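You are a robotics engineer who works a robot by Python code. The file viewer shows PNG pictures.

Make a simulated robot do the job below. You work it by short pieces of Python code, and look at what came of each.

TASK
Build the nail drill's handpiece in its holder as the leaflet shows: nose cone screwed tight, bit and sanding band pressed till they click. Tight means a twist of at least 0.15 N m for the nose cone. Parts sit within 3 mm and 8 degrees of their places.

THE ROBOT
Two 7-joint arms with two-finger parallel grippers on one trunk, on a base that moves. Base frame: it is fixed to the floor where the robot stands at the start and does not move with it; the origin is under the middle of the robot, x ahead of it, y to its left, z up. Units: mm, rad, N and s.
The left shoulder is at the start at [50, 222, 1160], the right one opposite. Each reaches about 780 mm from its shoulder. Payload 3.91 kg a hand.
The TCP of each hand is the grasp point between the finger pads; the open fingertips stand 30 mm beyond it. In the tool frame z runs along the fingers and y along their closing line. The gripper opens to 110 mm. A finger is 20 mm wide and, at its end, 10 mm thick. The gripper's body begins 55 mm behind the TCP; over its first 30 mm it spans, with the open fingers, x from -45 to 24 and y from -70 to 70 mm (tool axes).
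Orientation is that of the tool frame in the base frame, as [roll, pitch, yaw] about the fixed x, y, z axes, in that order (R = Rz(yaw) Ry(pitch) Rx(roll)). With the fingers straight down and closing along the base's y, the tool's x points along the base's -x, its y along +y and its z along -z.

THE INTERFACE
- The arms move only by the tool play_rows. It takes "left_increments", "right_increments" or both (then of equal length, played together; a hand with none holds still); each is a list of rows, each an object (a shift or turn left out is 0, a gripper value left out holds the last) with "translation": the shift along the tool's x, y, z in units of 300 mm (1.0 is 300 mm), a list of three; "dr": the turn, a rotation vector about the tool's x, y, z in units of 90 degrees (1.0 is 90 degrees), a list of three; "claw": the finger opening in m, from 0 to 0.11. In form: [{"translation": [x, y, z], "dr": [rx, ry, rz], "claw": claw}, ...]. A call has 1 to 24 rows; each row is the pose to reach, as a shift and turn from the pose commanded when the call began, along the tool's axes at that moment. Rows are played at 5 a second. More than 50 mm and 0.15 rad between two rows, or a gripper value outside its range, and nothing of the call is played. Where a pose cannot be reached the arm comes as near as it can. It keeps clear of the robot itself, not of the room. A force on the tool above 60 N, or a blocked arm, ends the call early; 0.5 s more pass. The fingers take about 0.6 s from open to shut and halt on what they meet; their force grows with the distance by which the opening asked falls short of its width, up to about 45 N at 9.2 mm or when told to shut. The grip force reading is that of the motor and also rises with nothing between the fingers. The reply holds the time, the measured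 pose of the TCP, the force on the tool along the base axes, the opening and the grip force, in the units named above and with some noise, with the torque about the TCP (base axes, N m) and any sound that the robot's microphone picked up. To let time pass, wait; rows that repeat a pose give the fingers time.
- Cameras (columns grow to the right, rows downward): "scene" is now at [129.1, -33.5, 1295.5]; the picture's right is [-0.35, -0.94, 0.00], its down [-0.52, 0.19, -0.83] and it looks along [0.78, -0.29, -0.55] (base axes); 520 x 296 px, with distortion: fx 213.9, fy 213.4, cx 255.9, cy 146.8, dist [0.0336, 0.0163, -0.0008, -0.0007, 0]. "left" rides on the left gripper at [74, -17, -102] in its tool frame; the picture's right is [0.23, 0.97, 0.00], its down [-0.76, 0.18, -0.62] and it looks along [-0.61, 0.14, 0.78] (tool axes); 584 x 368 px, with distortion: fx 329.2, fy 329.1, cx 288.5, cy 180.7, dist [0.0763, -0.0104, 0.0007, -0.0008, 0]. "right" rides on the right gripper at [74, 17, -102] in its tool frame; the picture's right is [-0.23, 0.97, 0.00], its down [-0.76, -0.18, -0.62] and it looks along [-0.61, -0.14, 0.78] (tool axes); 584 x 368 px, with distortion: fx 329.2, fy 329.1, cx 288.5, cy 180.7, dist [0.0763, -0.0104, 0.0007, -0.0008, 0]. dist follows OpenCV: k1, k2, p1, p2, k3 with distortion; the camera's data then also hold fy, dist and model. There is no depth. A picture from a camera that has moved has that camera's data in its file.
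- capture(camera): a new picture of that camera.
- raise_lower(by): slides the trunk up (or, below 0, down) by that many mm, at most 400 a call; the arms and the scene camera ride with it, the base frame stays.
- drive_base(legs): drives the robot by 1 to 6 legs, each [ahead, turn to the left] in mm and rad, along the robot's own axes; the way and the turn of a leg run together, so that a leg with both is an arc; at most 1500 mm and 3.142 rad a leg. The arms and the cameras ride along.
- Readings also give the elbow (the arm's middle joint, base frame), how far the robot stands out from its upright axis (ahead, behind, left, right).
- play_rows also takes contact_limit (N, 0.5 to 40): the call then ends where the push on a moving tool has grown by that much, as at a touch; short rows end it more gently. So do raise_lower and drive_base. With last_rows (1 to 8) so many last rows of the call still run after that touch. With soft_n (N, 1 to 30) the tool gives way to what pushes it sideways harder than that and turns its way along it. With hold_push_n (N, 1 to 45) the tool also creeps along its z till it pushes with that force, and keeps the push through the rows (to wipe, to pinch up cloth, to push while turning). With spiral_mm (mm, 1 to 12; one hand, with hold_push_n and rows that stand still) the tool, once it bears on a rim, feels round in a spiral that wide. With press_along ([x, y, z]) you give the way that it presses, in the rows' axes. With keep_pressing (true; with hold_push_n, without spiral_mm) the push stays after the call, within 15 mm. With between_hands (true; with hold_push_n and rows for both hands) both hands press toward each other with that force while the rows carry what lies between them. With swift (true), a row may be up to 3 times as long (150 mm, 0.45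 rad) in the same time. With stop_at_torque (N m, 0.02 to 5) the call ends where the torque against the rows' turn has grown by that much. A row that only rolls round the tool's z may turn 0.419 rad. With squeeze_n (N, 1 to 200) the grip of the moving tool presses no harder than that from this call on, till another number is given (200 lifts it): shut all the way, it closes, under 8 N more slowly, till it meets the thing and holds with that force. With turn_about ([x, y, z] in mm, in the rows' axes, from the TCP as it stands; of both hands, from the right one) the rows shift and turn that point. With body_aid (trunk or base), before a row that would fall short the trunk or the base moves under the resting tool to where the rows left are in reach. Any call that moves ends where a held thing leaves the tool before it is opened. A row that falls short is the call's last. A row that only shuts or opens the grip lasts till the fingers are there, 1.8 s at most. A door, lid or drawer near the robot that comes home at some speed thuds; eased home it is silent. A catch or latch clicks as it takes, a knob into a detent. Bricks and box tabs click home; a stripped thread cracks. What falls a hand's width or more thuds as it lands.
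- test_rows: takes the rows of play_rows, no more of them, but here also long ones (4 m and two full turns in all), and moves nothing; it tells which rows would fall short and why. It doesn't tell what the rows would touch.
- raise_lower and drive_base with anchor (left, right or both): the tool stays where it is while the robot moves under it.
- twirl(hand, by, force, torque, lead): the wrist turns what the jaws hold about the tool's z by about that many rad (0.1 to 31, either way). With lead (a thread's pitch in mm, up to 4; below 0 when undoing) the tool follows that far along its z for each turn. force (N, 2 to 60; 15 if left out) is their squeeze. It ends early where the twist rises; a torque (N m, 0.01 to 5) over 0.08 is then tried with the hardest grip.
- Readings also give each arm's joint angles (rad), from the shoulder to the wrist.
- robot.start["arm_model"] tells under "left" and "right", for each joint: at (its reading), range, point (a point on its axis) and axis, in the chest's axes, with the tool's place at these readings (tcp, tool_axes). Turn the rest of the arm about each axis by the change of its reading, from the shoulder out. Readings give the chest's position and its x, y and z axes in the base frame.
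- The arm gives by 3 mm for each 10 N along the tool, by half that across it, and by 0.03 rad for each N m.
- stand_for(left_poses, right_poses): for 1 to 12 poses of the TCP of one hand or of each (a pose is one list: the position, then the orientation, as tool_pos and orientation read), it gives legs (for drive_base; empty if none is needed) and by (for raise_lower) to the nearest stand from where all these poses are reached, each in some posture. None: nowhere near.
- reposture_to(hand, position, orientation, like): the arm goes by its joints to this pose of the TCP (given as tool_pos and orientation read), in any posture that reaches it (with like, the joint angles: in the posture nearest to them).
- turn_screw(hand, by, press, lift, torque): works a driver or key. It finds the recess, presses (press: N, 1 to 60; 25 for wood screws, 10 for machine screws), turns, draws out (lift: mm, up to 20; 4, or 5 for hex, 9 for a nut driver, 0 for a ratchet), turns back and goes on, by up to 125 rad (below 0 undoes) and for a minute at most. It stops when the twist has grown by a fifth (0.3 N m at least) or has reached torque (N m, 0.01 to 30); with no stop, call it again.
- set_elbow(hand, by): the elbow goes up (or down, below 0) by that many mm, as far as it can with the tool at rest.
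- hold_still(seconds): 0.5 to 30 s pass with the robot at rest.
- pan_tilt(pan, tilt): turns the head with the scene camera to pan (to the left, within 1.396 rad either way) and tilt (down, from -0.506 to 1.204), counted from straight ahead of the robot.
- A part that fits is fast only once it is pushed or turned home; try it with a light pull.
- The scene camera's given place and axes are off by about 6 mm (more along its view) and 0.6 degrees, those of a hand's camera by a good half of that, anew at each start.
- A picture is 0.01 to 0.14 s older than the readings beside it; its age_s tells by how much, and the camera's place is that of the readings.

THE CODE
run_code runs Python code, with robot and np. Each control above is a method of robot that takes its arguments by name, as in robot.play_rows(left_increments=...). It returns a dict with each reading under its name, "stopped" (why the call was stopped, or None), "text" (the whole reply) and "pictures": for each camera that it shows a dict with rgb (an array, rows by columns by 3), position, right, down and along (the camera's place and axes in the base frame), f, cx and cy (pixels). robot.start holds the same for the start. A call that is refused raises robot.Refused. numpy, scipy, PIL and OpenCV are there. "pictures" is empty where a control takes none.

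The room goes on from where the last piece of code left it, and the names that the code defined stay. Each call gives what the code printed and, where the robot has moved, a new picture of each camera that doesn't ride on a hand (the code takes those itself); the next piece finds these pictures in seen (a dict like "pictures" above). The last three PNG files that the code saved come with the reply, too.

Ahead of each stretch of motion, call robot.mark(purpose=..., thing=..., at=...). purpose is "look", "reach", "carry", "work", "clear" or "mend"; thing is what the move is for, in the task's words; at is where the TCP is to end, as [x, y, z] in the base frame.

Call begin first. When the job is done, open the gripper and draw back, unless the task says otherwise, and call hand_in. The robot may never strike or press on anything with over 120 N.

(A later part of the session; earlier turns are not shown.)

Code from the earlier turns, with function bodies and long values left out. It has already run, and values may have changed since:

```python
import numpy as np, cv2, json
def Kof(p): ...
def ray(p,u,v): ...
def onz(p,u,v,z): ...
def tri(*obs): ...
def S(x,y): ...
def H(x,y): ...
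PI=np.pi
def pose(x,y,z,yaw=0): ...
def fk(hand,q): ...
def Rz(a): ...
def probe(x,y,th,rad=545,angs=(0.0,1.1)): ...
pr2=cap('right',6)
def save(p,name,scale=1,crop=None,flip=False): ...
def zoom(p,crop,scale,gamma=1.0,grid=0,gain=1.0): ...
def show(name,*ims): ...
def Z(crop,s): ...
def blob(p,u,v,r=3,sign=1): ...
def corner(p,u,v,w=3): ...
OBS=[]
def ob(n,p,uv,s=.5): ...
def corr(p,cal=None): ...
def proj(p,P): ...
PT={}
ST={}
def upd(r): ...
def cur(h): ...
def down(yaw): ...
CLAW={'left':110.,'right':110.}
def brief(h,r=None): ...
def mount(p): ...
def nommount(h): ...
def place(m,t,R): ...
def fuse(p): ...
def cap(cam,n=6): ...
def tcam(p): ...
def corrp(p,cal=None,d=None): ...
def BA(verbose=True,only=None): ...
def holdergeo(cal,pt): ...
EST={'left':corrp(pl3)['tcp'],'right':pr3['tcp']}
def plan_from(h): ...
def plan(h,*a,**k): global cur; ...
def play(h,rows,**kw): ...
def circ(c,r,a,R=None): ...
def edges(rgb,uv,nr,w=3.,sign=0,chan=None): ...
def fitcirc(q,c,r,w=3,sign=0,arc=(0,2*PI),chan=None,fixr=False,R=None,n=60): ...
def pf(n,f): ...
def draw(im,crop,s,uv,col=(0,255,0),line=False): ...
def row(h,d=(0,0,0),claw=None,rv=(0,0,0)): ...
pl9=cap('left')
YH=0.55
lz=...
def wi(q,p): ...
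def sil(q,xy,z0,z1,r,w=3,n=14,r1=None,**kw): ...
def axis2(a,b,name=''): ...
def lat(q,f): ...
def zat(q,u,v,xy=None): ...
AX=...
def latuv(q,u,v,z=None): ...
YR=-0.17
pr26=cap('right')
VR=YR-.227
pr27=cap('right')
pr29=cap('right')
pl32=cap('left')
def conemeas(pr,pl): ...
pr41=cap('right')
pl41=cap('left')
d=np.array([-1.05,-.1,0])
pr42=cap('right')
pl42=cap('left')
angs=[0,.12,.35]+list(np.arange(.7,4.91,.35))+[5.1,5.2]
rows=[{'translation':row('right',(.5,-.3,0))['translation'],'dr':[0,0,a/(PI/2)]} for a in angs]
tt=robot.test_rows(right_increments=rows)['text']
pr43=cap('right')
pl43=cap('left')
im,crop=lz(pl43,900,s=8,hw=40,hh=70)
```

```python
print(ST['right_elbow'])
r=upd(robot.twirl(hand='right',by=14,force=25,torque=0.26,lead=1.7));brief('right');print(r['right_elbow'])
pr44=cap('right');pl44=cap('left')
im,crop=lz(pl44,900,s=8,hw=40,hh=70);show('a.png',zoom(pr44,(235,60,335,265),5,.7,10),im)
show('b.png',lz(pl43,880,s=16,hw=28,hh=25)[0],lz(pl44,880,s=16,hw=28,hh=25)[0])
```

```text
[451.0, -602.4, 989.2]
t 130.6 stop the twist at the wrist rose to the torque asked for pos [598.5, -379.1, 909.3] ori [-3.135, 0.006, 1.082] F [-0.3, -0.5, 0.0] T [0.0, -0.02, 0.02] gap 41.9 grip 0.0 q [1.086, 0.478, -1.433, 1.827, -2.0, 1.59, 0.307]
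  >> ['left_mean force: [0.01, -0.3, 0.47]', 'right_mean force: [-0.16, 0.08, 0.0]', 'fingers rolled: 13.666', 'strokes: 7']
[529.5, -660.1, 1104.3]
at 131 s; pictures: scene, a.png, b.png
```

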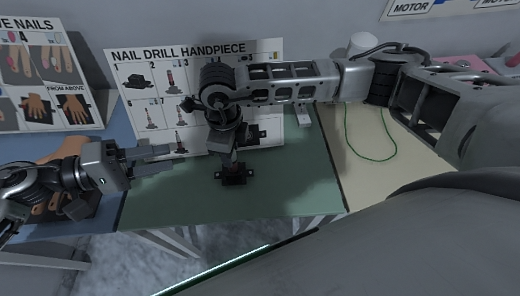

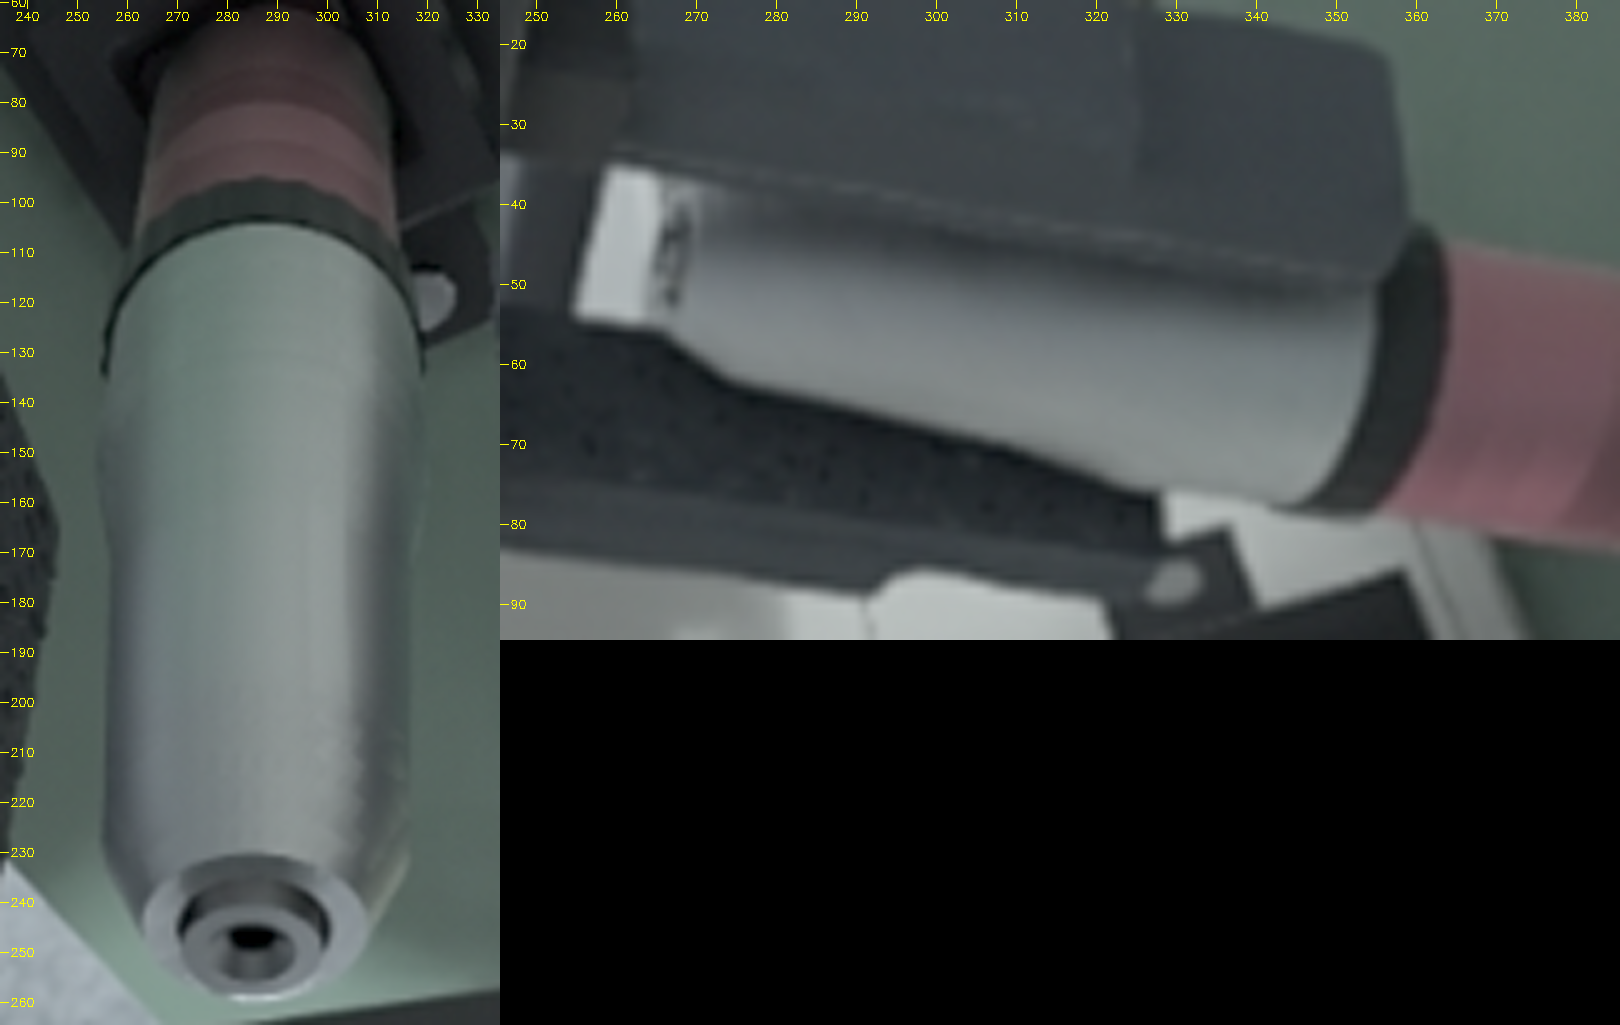

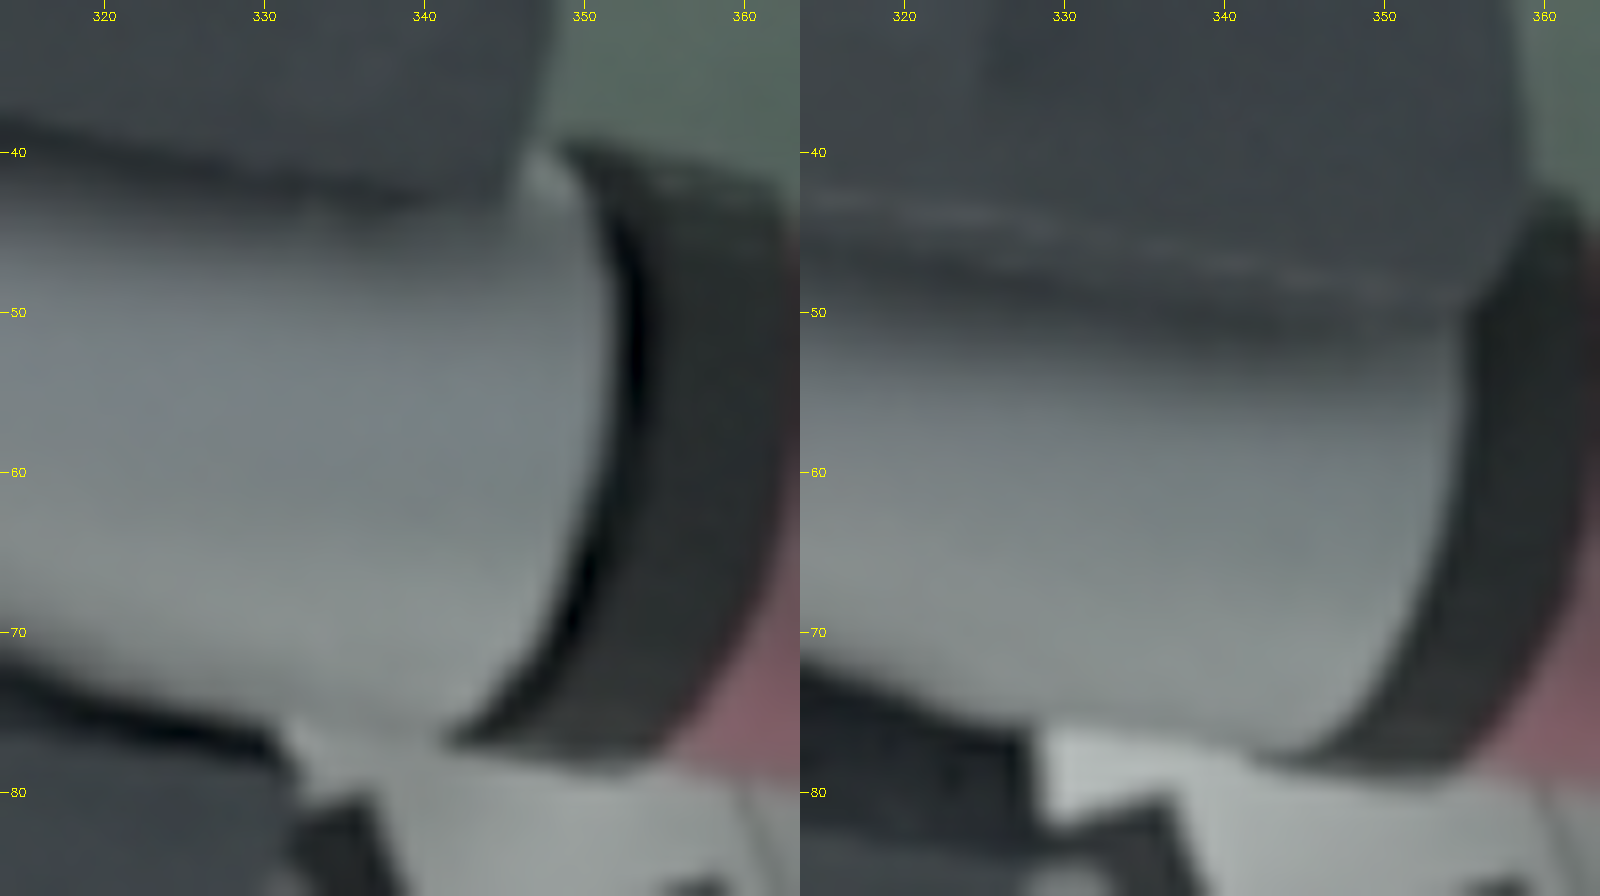

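```python
A=Z((230,90),6)
q=corrp(pr27)
ob('sp',pr27,A(345,553),.3);ob('bit',pr27,A(441,793),.4);ob('band',pr27,A(505,945),.3)
OBS[:]=[o for o in OBS if not(o[1] is pr26 and o[0] in('bit','band'))]
ob('bit',pr26,(304,159.7),.4);ob('band',pr26,(312.7,188.6),.3)
ob('rBR',pr26,(288.8,200.7),.4);ob('rBR',pr27,A(335,990),.5);ob('rFR',pr26,Z((235,50),7)(82,100),.5)
ob('rFR',pr29,Z((230,50),6)(80,58),.5);ob('rFR',pr2,(385-528/12-.5,245-728/12-.5),.5);ob('rBR',pr2,(385-608/12-.5,245-105/12-.5),.5)
_=BA(only=['sp','bit','band','rBR','rFR','rFL']);LC=corrp(pl9)
q=corrp(pr27);b=PT['bit']
print('collar centre',zat(q,*A(437,668),xy=b[:2]))
s=sil(q,b[:2],810,816,2.8,w=2);print('drum r',s['r'],s['off'])
bd=PT['band'];f=fitcirc(q,bd,4.3,arc=(VR-1.7,VR+.8),w=1.5,sign=1);pf('band top',f);pf('band bore',fitcirc(q,bd,3,w=1.5,sign=1))
v=bd[:2]-q['position'][:2];v/=np.linalg.norm(v);print('band bottom',zat(q,*A(498,808),xy=bd[:2]-v*4.2))
show('a.png',zoom(pr27,(280,178,335,260),12,1.1,10,1.5),np.rot90(zoom(pl32,(225,135,305,220),11,1.1,0,1.3),3))
```

```text
scene [  2.7   4.4 -14.9] [-0.6   0.5   0.32] +- [1.7 2.  1.1] [0.19 0.15 0.11]
left [ 0.5 -1.4 -8.4] [0.03 0.15 0.02] +- [0.3 0.5 0.5] [0.11 0.09 0.07]
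right [ 1.2 -3.9  2.9] [ 0.05 -0.14 -0.14] +- [0.3 0.4 0.5] [0.09 0.11 0.07]
fg [-0.36  1.06  0.15] [0.09 0.16 0.6 ] [[0.5, -0.8], [-0.9, 0.3], [-0.4, -0.5], [0.1, -0.0], [-0.3, 2.3], [0.5, 0.2], [0.4, -0.3], [0.1, -0.1], [-0.1, -0.5], [-0.1, 0.2], [0.6, -0.1], [-0.4, -0.2], [-0.0, 0.4], [0.3, -0.0], [0.2, 0.8], [-0.5, -0.4]]
band [ 783.7 -660.9  811.3] [1.4 0.5 1.5] [('r', -0.1, -0.2), ('s', -0.3, -0.1), ('r', 0.1, 0.0), ('r', -0.1, -0.0)]
bit [ 753.8 -655.8  821.1] [1.2 0.5 1.5] [('r', 0.2, 1.0), ('s', 0.1, -0.3), ('r', 0.0, -0.2), ('r', -0.1, 0.1)]
rBR [ 797.6 -683.5  799.1] [1.6 0.7 1.7] [('r', 0.0, 0.0), ('r', -0.0, -0.0), ('r', 0.0, 0.1)]
rFL [ 705.7 -627.   798.9] [0.9 0.5 1.8] [('r', 0.0, -0.0), ('s', 0.2, 0.1), ('r', 0.0, 0.0)]
rFR [ 699.  -666.9  798.6] [0.7 0.6 2. ] [('r', 0.1, 0.2), ('r', -0.2, 0.0), ('r', 0.6, -0.5)]
sp [ 721.6 -650.2  831.6] [0.8 0.4 1.2] [('r', 0.3, -0.9), ('s', 0.0, 0.3), ('s', 0.1, -0.0), ('l', 0.8, -0.3), ('s', -0.0, 0.2), ('r', 0.1, -0.0), ('r', -0.1, 0.1)]
collar centre [ 753.9 -655.7  807.1]
drum r 2.9660065539647924 0.023450698706938722
band top [ 783.65 -660.3   811.35] r 5.12 uv [314.8 246.8] rms 0.2
band bore [ 784.11 -661.34  811.35] r 3.43 uv [313.3 247.8] rms 0.3
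band bottom [ 779.8 -659.4  798.6]
at 131 s; pictures: a.png
```

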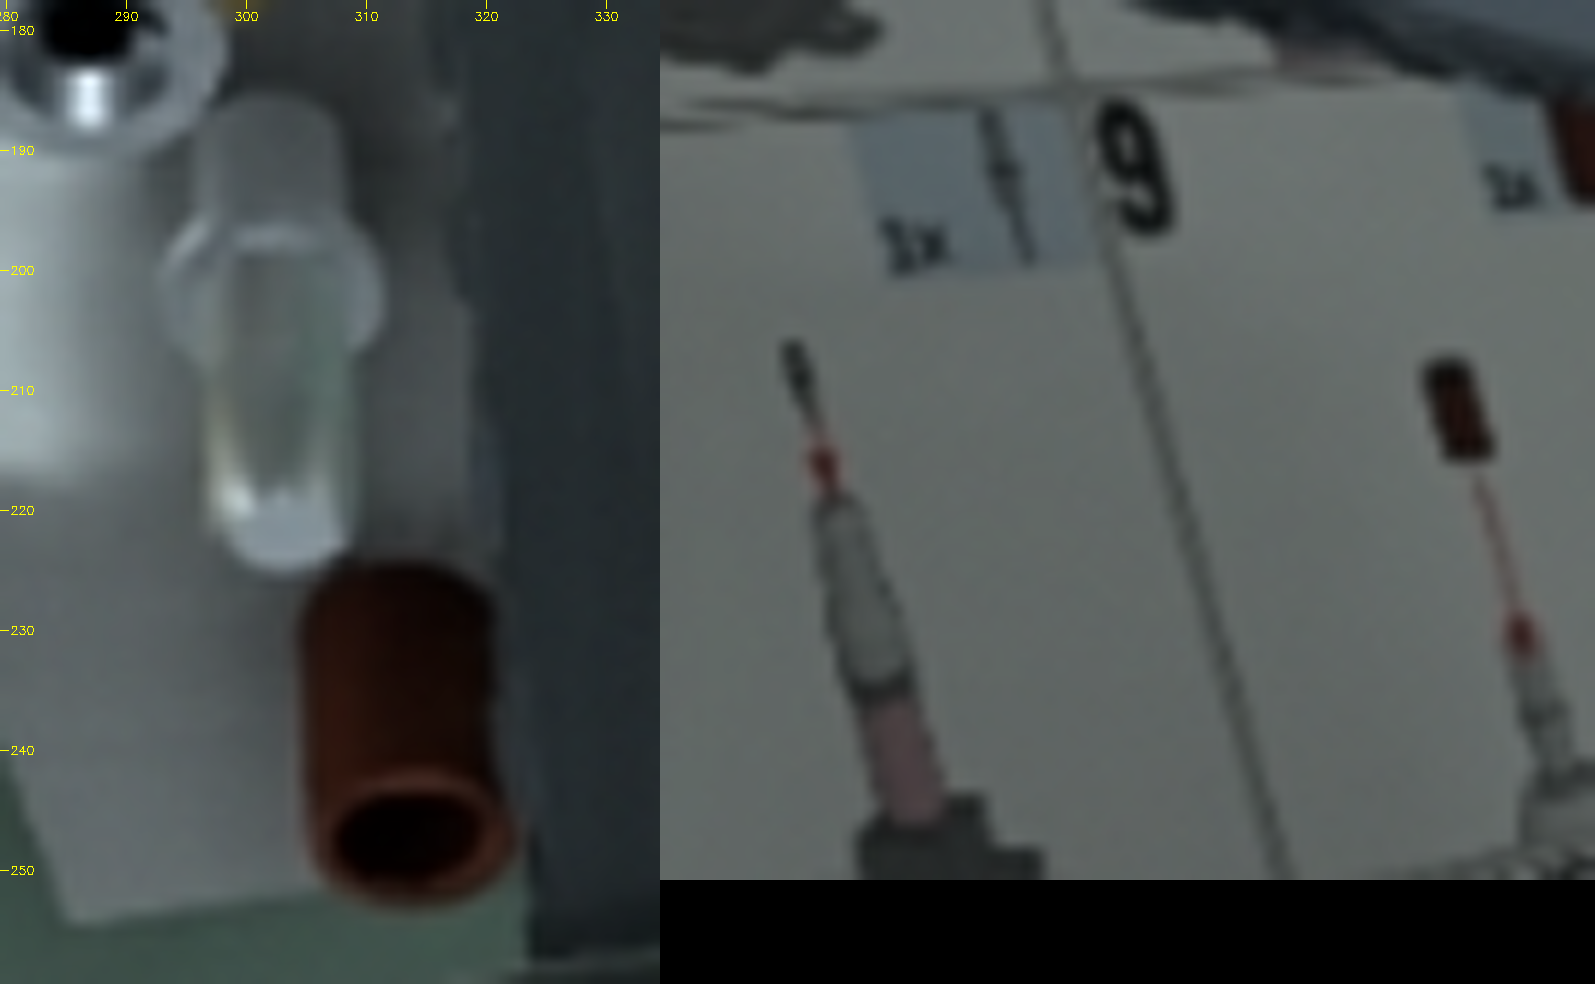

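```python
CLAW['right']=42.
EST['right']=pr44['tcp'];t0=EST['right'][0]
robot.mark(purpose='clear',thing='nose cone',at=[*AX,985])
rows=plan('right',[t0+[0,0,88],[602,-440,992],[640,-648,945],[753.2,-655.6,892],[753.2,-655.6,866]],down(YR),claw=22,rspan=(.145,.7),cspan=(.25,.7),blend=18,rstep=.14)
tt=robot.test_rows(right_increments=rows)['text'];print(len(rows),tt)
if 'every row' in tt:
    robot.mark(purpose='reach',thing='bit',at=[753.2,-655.6,839])
    r=play('right',rows);print(r['right_elbow'])
pr45=cap('right');pl45=cap('left')
im,crop=lz(pl45,905,s=8,hw=40,hh=70);show('a.png',zoom(pr45,(250,70,330,180),9,1.,10,1.3),im)
```

```text
21 every row is in reach
t 135.3 stop None pos [753.0, -654.6, 865.3] ori [3.14, -0.004, 2.968] F [0.3, 1.1, 1.2] T [-0.04, -0.01, -0.03] gap 22.1 grip 0.0 q [1.115, 0.813, -1.389, 1.141, -1.787, 1.306, -2.569]
  >> ["right joints allow a turn about the tool's z of: [5.585, -0.349]"]
  meas-est [-0.2  1.  -0.7] [ 0.0023  0.0037 -0.0036]
[488.7, -744.7, 1136.8]
at 135 s; pictures: scene, a.png
```

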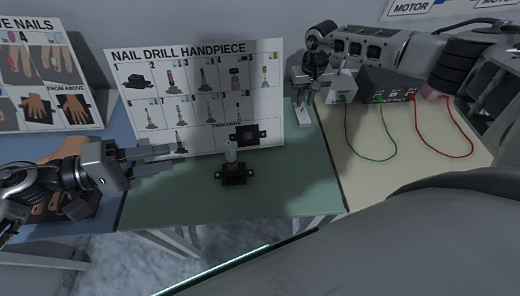

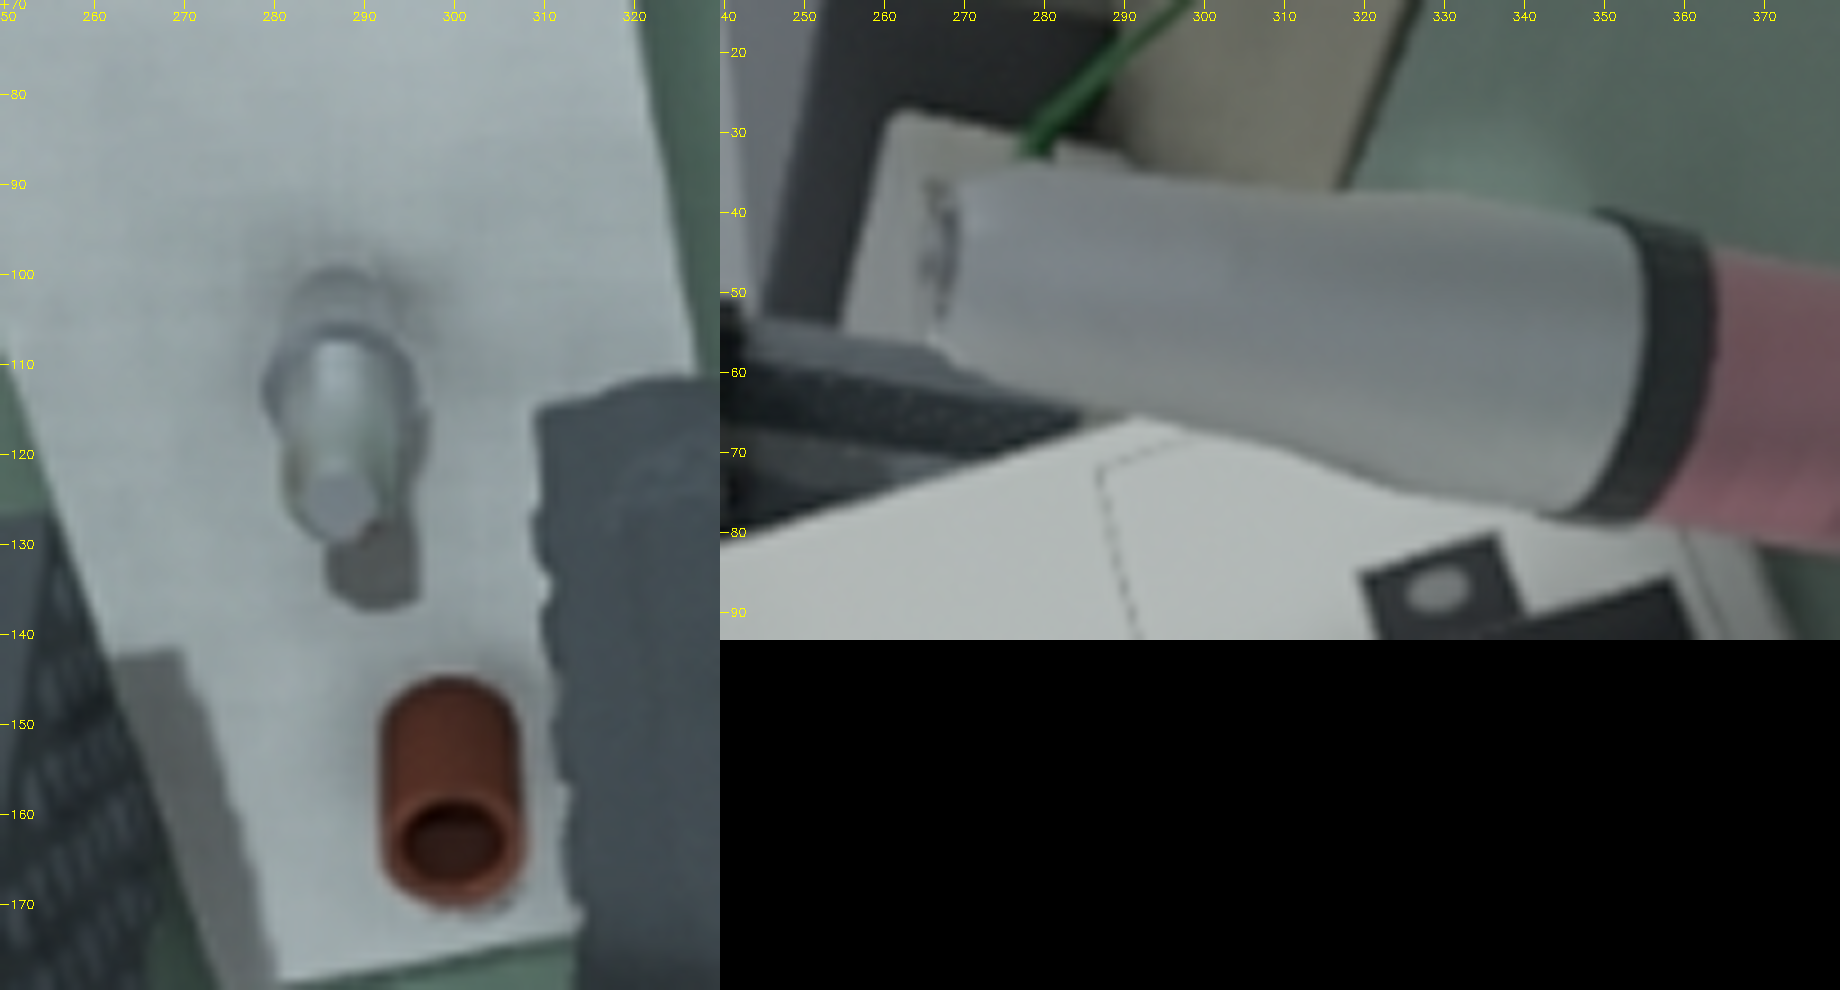

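```python
A=Z((250,70),9)
ob('bit',pr45,A(339,504),.3);ob('band',pr45,A(453,843),.3);ob('rBR',pr45,A(277,985),.5)
_=BA(only=['bit','band','rBR']);LC=corrp(pl9)
q=corrp(pr45);b=PT['bit'];t,R=q['tcp'];print(t,R.inv().apply(b-t),'collar',zat(q,*A(340,392),xy=b[:2]))
d=np.r_[b[:2]-t[:2],0]*.8;dz=b[2]+18.5-t[2];print(d,dz)
r=play('right',[row('right',d+[0,0,dz*k],claw=c) for k,c in ((.3,22),(.75,16),(1,16))])
pr46=cap('right');show('a.png',zoom(pr46,(250,100,330,180),11,1.,10,1.3))
```

```text
scene [  2.7   4.3 -14.8] [-0.61  0.5   0.32] +- [1.7 2.  1.1] [0.19 0.15 0.11]
left [ 0.5 -1.4 -8.4] [0.03 0.15 0.02] +- [0.3 0.5 0.5] [0.11 0.09 0.07]
right [ 1.2 -3.9  2.9] [ 0.06 -0.13 -0.14] +- [0.3 0.4 0.5] [0.09 0.11 0.07]
fg [-0.36  1.05  0.14] [0.09 0.16 0.6 ] [[0.5, -0.8], [-1.0, 0.3], [-0.4, -0.5], [0.1, -0.0], [-0.3, 2.3], [0.5, 0.2], [0.4, -0.3], [0.1, -0.1], [-0.2, -0.5], [-0.1, 0.2], [0.6, -0.1], [-0.4, -0.2], [-0.1, 0.4], [0.4, -0.0], [0.2, 0.7], [-0.5, -0.4]]
band [ 783.4 -660.7  811.5] [1.1 0.5 1.3] [('r', -0.1, -0.2), ('s', -0.3, -0.1), ('r', 0.0, 0.1), ('r', -0.1, -0.1), ('r', 0.1, 0.0)]
bit [ 754.1 -655.8  820.7] [0.9 0.4 1.3] [('r', 0.0, 0.9), ('s', 0.1, -0.3), ('r', -0.0, -0.2), ('r', -0.2, 0.3), ('r', 0.1, -0.1)]
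rBR [ 797.2 -682.9  799.3] [1.5 0.7 1.7] [('r', 0.3, -0.2), ('r', 0.3, -0.2), ('r', 0.3, 0.0), ('r', -5.4, 0.7)]
[ 753.03024178 -655.35377232  865.79023277] [-1.28928354 -0.27797308 45.0608123 ] collar [ 754.1 -655.9  807.7]
[ 0.84199873 -0.36349413  0.        ] -26.565531431660474
t 136.2 stop None pos [754.4, -655.7, 837.3] ori [3.14, -0.002, 2.97] F [-0.3, 0.1, -0.2] T [-0.01, 0.0, -0.04] gap 16.0 grip 0.0 q [1.077, 0.766, -1.398, 1.052, -1.792, 1.25, -2.606]
  >> ["right joints allow a turn about the tool's z of: [5.585, -0.349]"]
  meas-est [ 0.4  0.3 -2.1] [ 0.0019  0.0017 -0.0016]
at 136 s; pictures: scene, a.png
```

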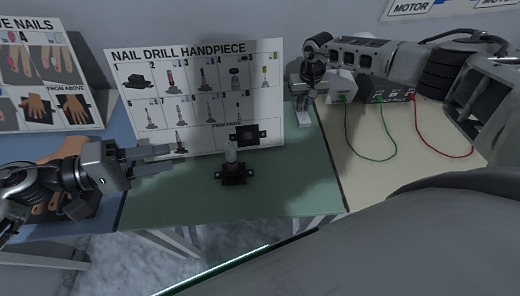

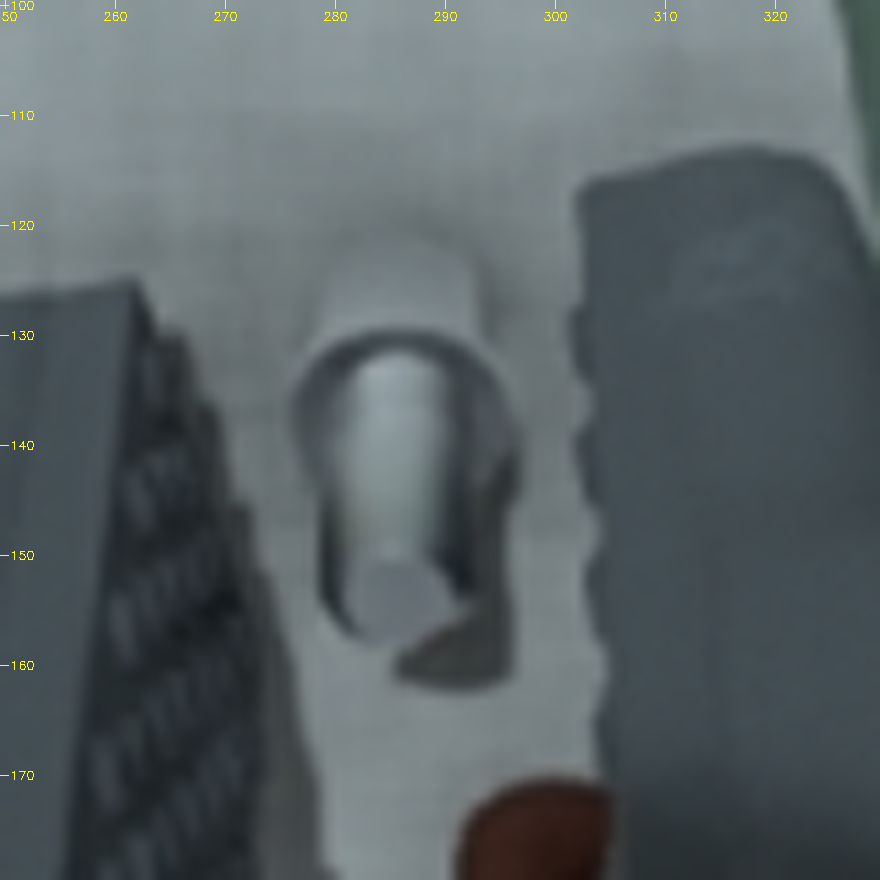

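```python
OBS[:]=[o for o in OBS if not(o[1] is pr45 and o[0]=='rBR')]
ob('bit',pr46,(285.7,154.4),.3)
fb=fitcirc(corrp(pr46),PT['band'],3.1,w=4,sign=1);pf('band',fb);ob('band',pr46,fb['uv'],.3)
for p in (pr29,pr45,pr46):
    uv=blob(p,*proj(corrp(p),[721.6,-650.2,798.8])[0],8,-1);ob('hole',p,uv,.4)
_=BA(only=['bit','band','hole']);LC=corrp(pl9)
q=corrp(pr46);t,R=q['tcp'];c=zat(q,286.3,138.3,xy=PT['bit'][:2]);print(t,c,R.inv().apply(c-t),R.inv().apply(PT['bit']-t))
```

```text
band [ 784.08 -661.18  811.46] r 3.95 uv [299.5 193.9] rms 0.35
scene [  2.7   4.5 -14.9] [-0.6   0.5   0.32] +- [1.7 2.  1.1] [0.19 0.15 0.11]
left [ 0.6 -1.4 -8.4] [0.03 0.14 0.01] +- [0.3 0.5 0.5] [0.11 0.09 0.07]
right [ 1.1 -4.   2.9] [ 0.04 -0.12 -0.15] +- [0.3 0.4 0.5] [0.09 0.11 0.07]
fg [-0.36  1.05  0.16] [0.09 0.16 0.6 ] [[0.5, -0.8], [-1.0, 0.3], [-0.4, -0.5], [0.1, -0.0], [-0.3, 2.3], [0.5, 0.2], [0.4, -0.3], [0.1, -0.1], [-0.2, -0.5], [-0.1, 0.2], [0.6, -0.1], [-0.4, -0.2], [-0.1, 0.4], [0.4, -0.0], [0.2, 0.7], [-0.5, -0.3]]
band [ 783.1 -660.6  812.1] [1.1 0.4 1.4] [('r', -0.0, -0.1), ('s', -0.2, -0.1), ('r', -0.0, 0.2), ('r', -0.2, -0.1), ('r', -0.2, 0.3), ('r', 0.4, -0.4)]
bit [ 753.8 -655.6  821.1] [0.9 0.4 1.3] [('r', 0.2, 0.9), ('s', 0.1, -0.3), ('r', 0.3, -0.4), ('r', 0.1, 0.1), ('r', 0.0, -0.1), ('r', -0.2, 0.1)]
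hole [ 720.9 -649.7  800.9] [1.1 0.7 3.4] [('r', -0.1, -0.1), ('r', 0.1, -0.2), ('r', -0.1, 0.2)]
[ 755.30194522 -655.63334223  837.14767491] [ 753.9 -655.4  808.2] [ 1.31790235 -0.04703875 28.95252497] [ 1.39795381 -0.23082723 16.01956485]
at 136 s; pictures: none, as the robot has not moved
```

```python
r=play('right',[row('right',(-.5,0,2.7),claw=13),row('right',(-.5,0,2.7),claw=13),row('right',(-.5,0,2.7),claw=0)],squeeze_n=35)
pr47=cap('right');show('a.png',zoom(pr47,(250,100,330,180),11,1.,10,1.3))
```

```text
t 137.5 stop None pos [754.4, -656.5, 840.3] ori [3.14, -0.002, 2.968] F [-0.2, -0.2, -0.6] T [0.0, 0.0, -0.01] gap 4.3 grip 39.0 q [1.08, 0.777, -1.396, 1.07, -1.792, 1.255, -2.597]
  >> ['left_mean force: [0.08, -0.02, -0.41]', 'right_mean force: [-0.1, -0.05, 0.11]', "right joints allow a turn about the tool's z of: [5.585, -0.349]"]
  meas-est [ 0.9 -0.5 -1.8] [ 0.0019  0.0017 -0.0036]
at 138 s; pictures: scene, a.png
```

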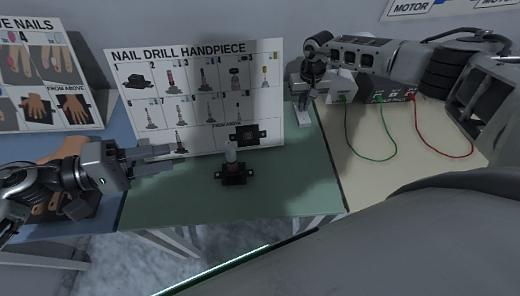

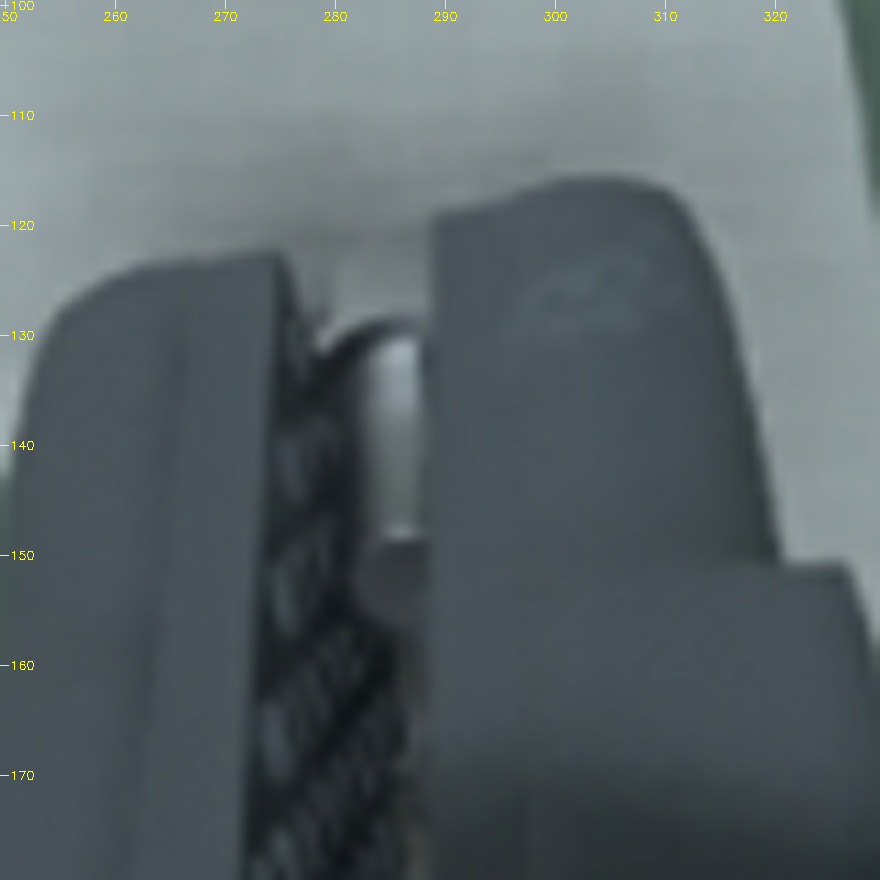

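```python
t0=EST['right'][0];T=np.array([598.2,-379.2])
robot.mark(purpose='carry',thing='bit into the chuck',at=[*T,983])
r=play('right',[row('right',(0,0,z)) for z in (4,11,22,38,48)])
pr48=cap('right');q=corrp(pr48);uv=proj(q,PT['hole'])[0];dd=np.array(blob(pr48,*uv,8,-1))-uv;print('rack hole shift px',dd)
rows=plan('right',[[645,-648,965],[605,-450,1028],[*T,1028],[*T,1005]],down(YH),rspan=(.3,.85),blend=16)
tt=robot.test_rows(right_increments=rows)['text'];print(len(rows),tt)
if 'every row' in tt and np.abs(dd).max()<4 and r['right_finger_gap']>3 and not r['stopped']:
    r=play('right',rows)
pr49=cap('right',10);pl49=cap('left',10)
im,crop=lz(pl49,955,s=14,hw=25,hh=35,g=1);show('a.png',zoom(pr49,(255,65,325,165),10,.8,10),im)
```

```text
t 138.9 stop None pos [754.2, -654.5, 889.7] ori [3.14, -0.002, 2.968] F [0.3, 0.4, -0.8] T [0.02, 0.0, -0.02] gap 4.3 grip 39.1 q [1.152, 0.841, -1.379, 1.189, -1.778, 1.356, -2.553]
  >> ["right joints allow a turn about the tool's z of: [5.585, -0.349]"]
  meas-est [ 0.7  1.5 -0.4] [ 0.0019  0.0017 -0.0036]
rack hole shift px [2.68298867 1.30633144]
13 every row is in reach
t 141.9 stop None pos [597.4, -379.3, 1004.2] ori [3.132, -0.001, -2.594] F [-0.4, -0.2, 0.4] T [0.04, -0.03, 0.01] gap 4.3 grip 38.8 q [1.344, 0.503, -1.431, 1.927, -1.74, 1.662, -2.213]
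  >> ["right joints allow a turn about the tool's z of: [5.236, -0.698]"]
  meas-est [-0.8 -0.1 -0.8] [ 0.0077  0.0059 -0.0024]
at 142 s; pictures: scene, a.png
```

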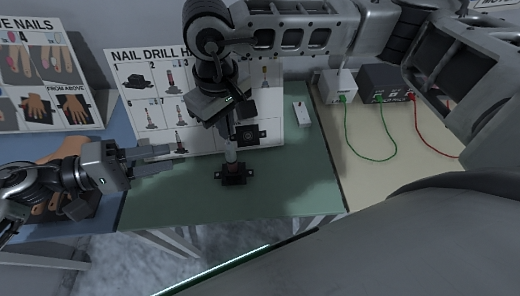

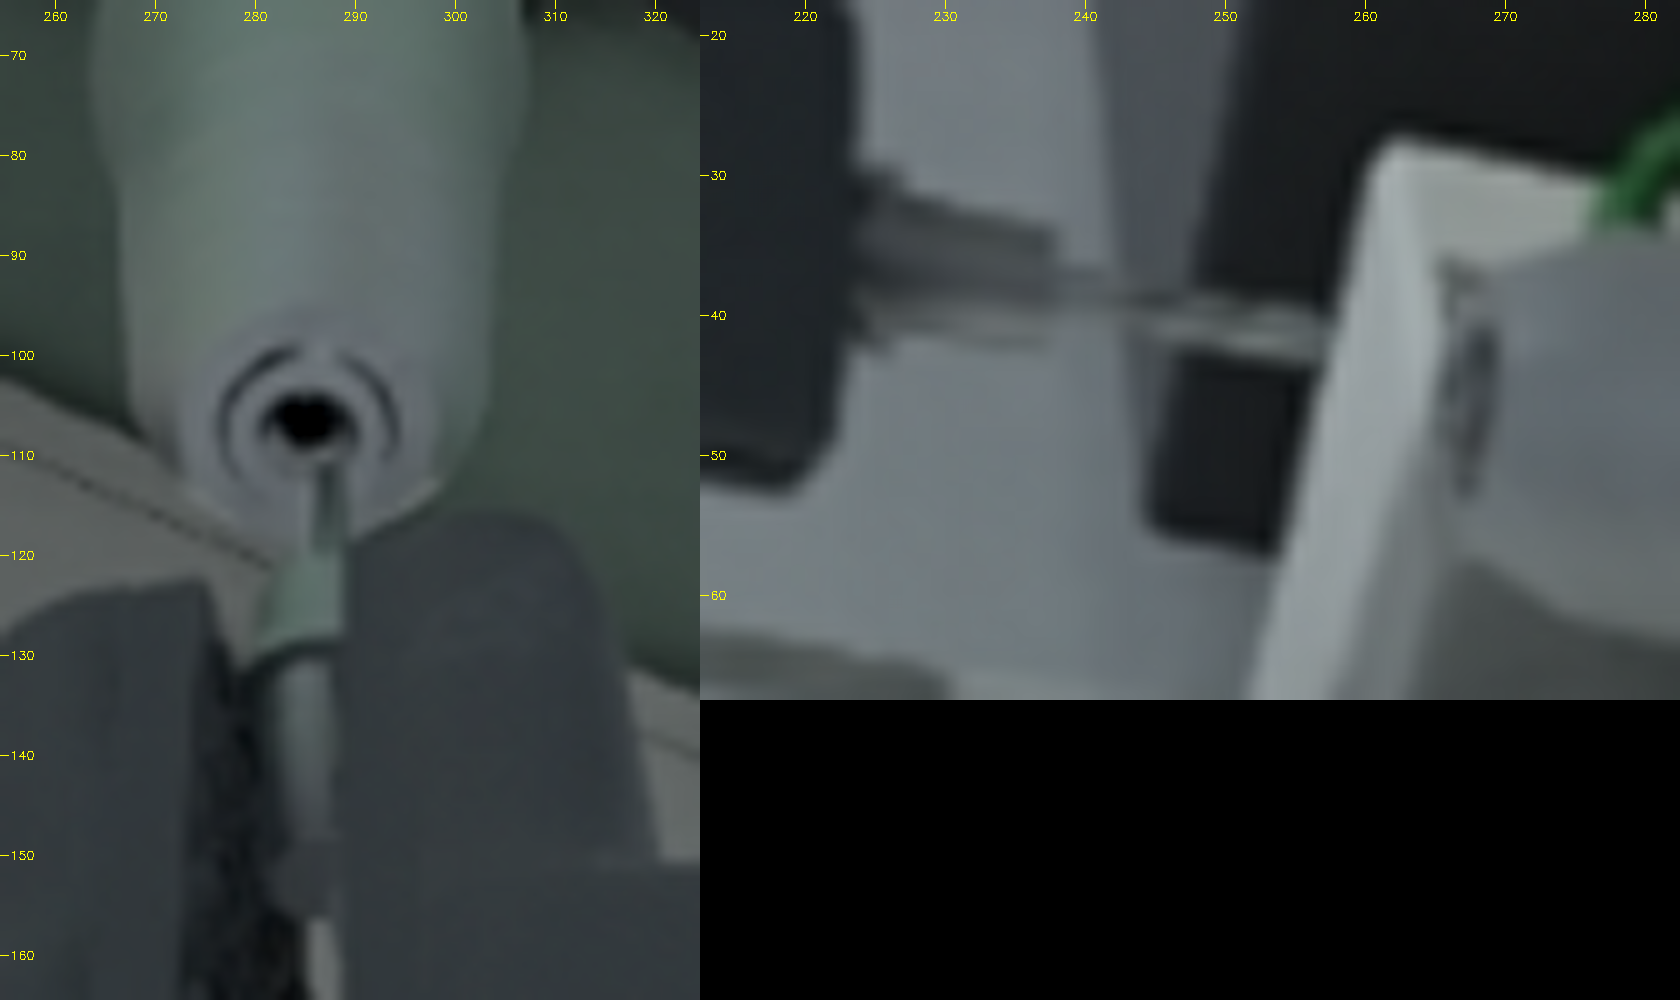

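```python
def bitmeas(pr,pl,hole):
    qr=corrp(pr);t,R=qr['tcp'];ql=wi(LC,pl);print(t)
    c1=sil(qr,onz(qr,*hole,941.5)[:2],915,932,10.7,r1=9.3,w=2);c2=sil(ql,AX,925,934,9.9,r1=9.1,w=3)
    a=axis2(c1,c2,'cone');a2=axis2(latuv(qr,*hole),latuv(ql,267.7,46.8),'chuck')
    s=sil(ql,t[:2]+[-1,0],947.5,953,1.2,w=3,sign=-1);n=sil(ql,t[:2]+[-1,0],t[2]-42,t[2]-37,3.1,w=2,sign=1)
    b=axis2(latuv(qr,287.0,114),s,'shank');axis2(latuv(qr,286.6,136),n,'neck');print(a-b,a2-b)
    im,crop=lz(pl,955,s=14,hw=25,hh=35,g=1)
    for o in (c2,s,n): draw(im,crop,14,o['e'])
    show('a.png',draw(zoom(pr,(260,85,315,140),14,.8,10),(260,85),14,c1['e']),im)
bitmeas(pr49,pl49,(285.4,108.0))
show('b.png',zoom(pr48,(255,60,325,165),9,1,10,1.3))
```

```text
[ 597.54596501 -378.77751745 1003.91774512]
cone [ 597.44 -379.55] r 11.15 11.28 sd [0.11 0.   0.07 0.2 ] slope 0.005 0.038
chuck [ 598.43 -379.06] r 0 0 sd [0 0] slope 0 0
shank [ 596.14 -378.94] r 0 1.3 sd [0.   0.14 0.07] slope 0 -0.013
neck [ 596.39 -379.09] r 0 3.16 sd [0.   0.13 0.  ] slope 0 -0.083
[ 1.30234394 -0.60548904] [ 2.28655184 -0.11777582]
at 142 s; pictures: a.png, b.png
```

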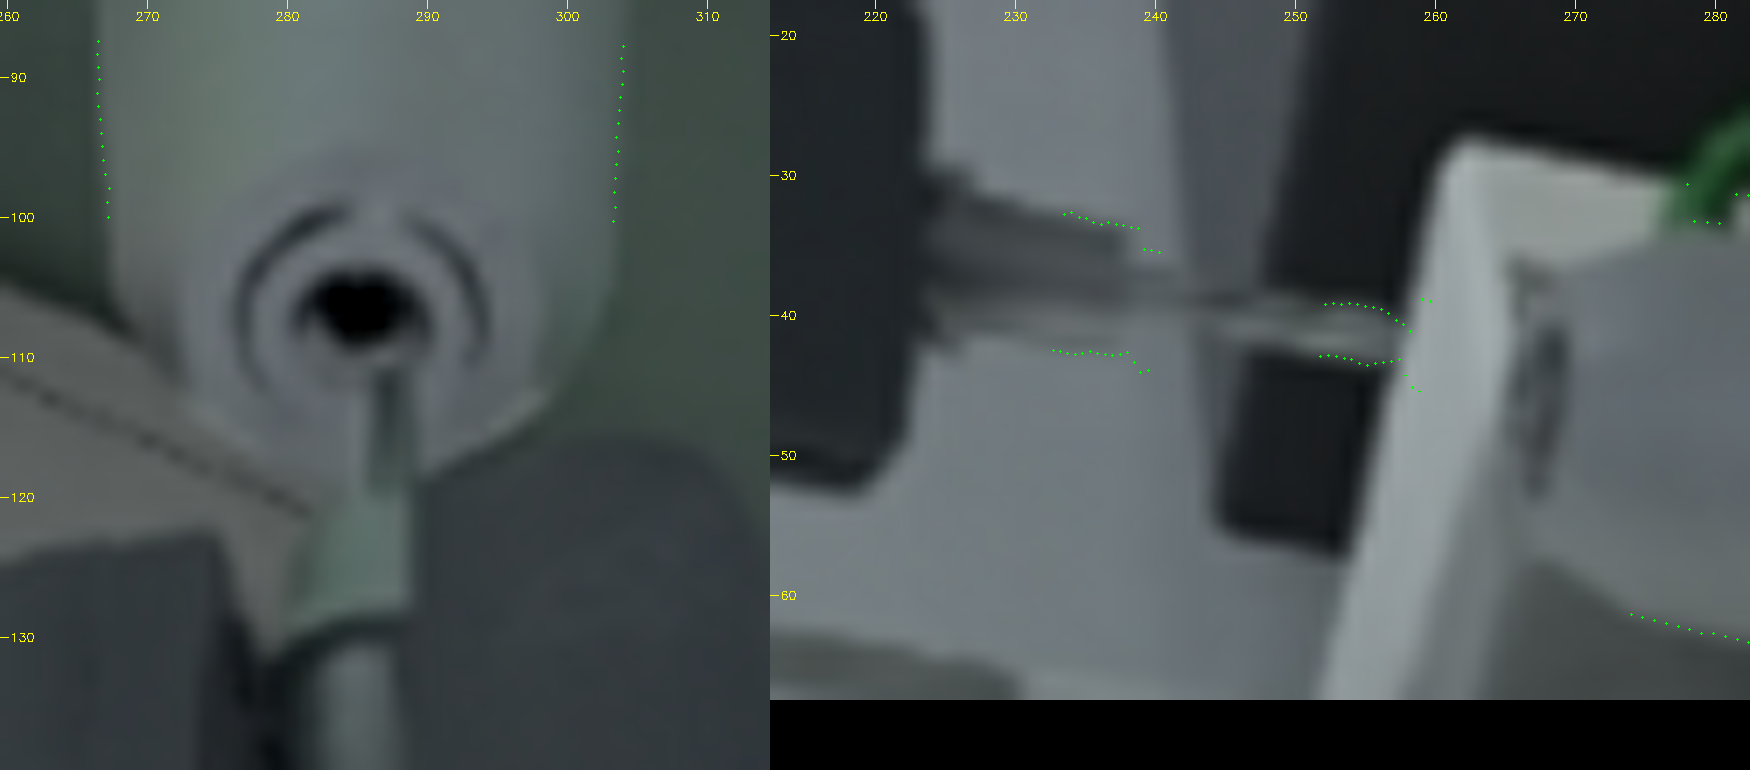

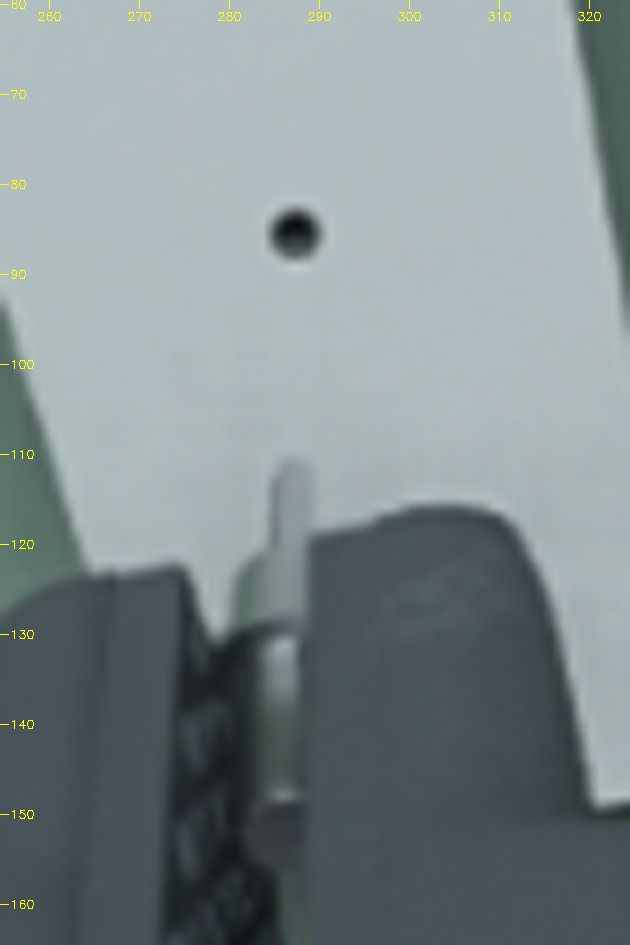

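```python
r=play('right',[row('right',(2.0,-.15,-1.5)),row('right',(2.0,-.15,-3.5))])
pr50=cap('right',10);pl50=cap('left',10)
def bitmeas(pr,pl):
    qr=corrp(pr);t,R=qr['tcp'];ql=wi(LC,pl);print(t)
    c1=sil(qr,[598.4,-379.1],915,932,11.2,r1=9.8,w=3)
    a=axis2(c1,latuv(ql,267.7,46.75),'chuck')
    s=sil(ql,t[:2]+[-1.4,0],t[2]-55,min(t[2]-49,955),1.2,w=3,sign=-1)
    b=axis2(latuv(qr,287.1,113),s,'shank');print(a-b)
    im,crop=lz(pl,955,s=14,hw=25,hh=35,g=1);draw(im,crop,14,s['e'])
    show('a.png',draw(zoom(pr,(260,85,315,140),14,.8,10),(260,85),14,c1['e']),im)
bitmeas(pr50,pl50)
```

```text
t 142.8 stop None pos [600.4, -380.1, 1001.4] ori [3.134, -0.001, -2.594] F [-0.4, -0.3, 0.0] T [-0.01, 0.02, 0.02] gap 4.3 grip 39.1 q [1.34, 0.501, -1.436, 1.916, -1.747, 1.655, -2.222]
  >> ["right joints allow a turn about the tool's z of: [5.236, -0.698]"]
  meas-est [ 0.2 -0.8 -0.1] [ 0.006   0.0048 -0.0024]
[ 600.500917   -379.56919975 1001.73428333]
chuck [ 598.74 -379.92] r 11.14 0 sd [0.11 0.   0.  ] slope -0.0 0
shank [ 599.03 -379.76] r 0 1.47 sd [0.   0.21 0.2 ] slope 0 -0.004
[-0.29233293 -0.15879695]
at 143 s; pictures: scene, a.png
```

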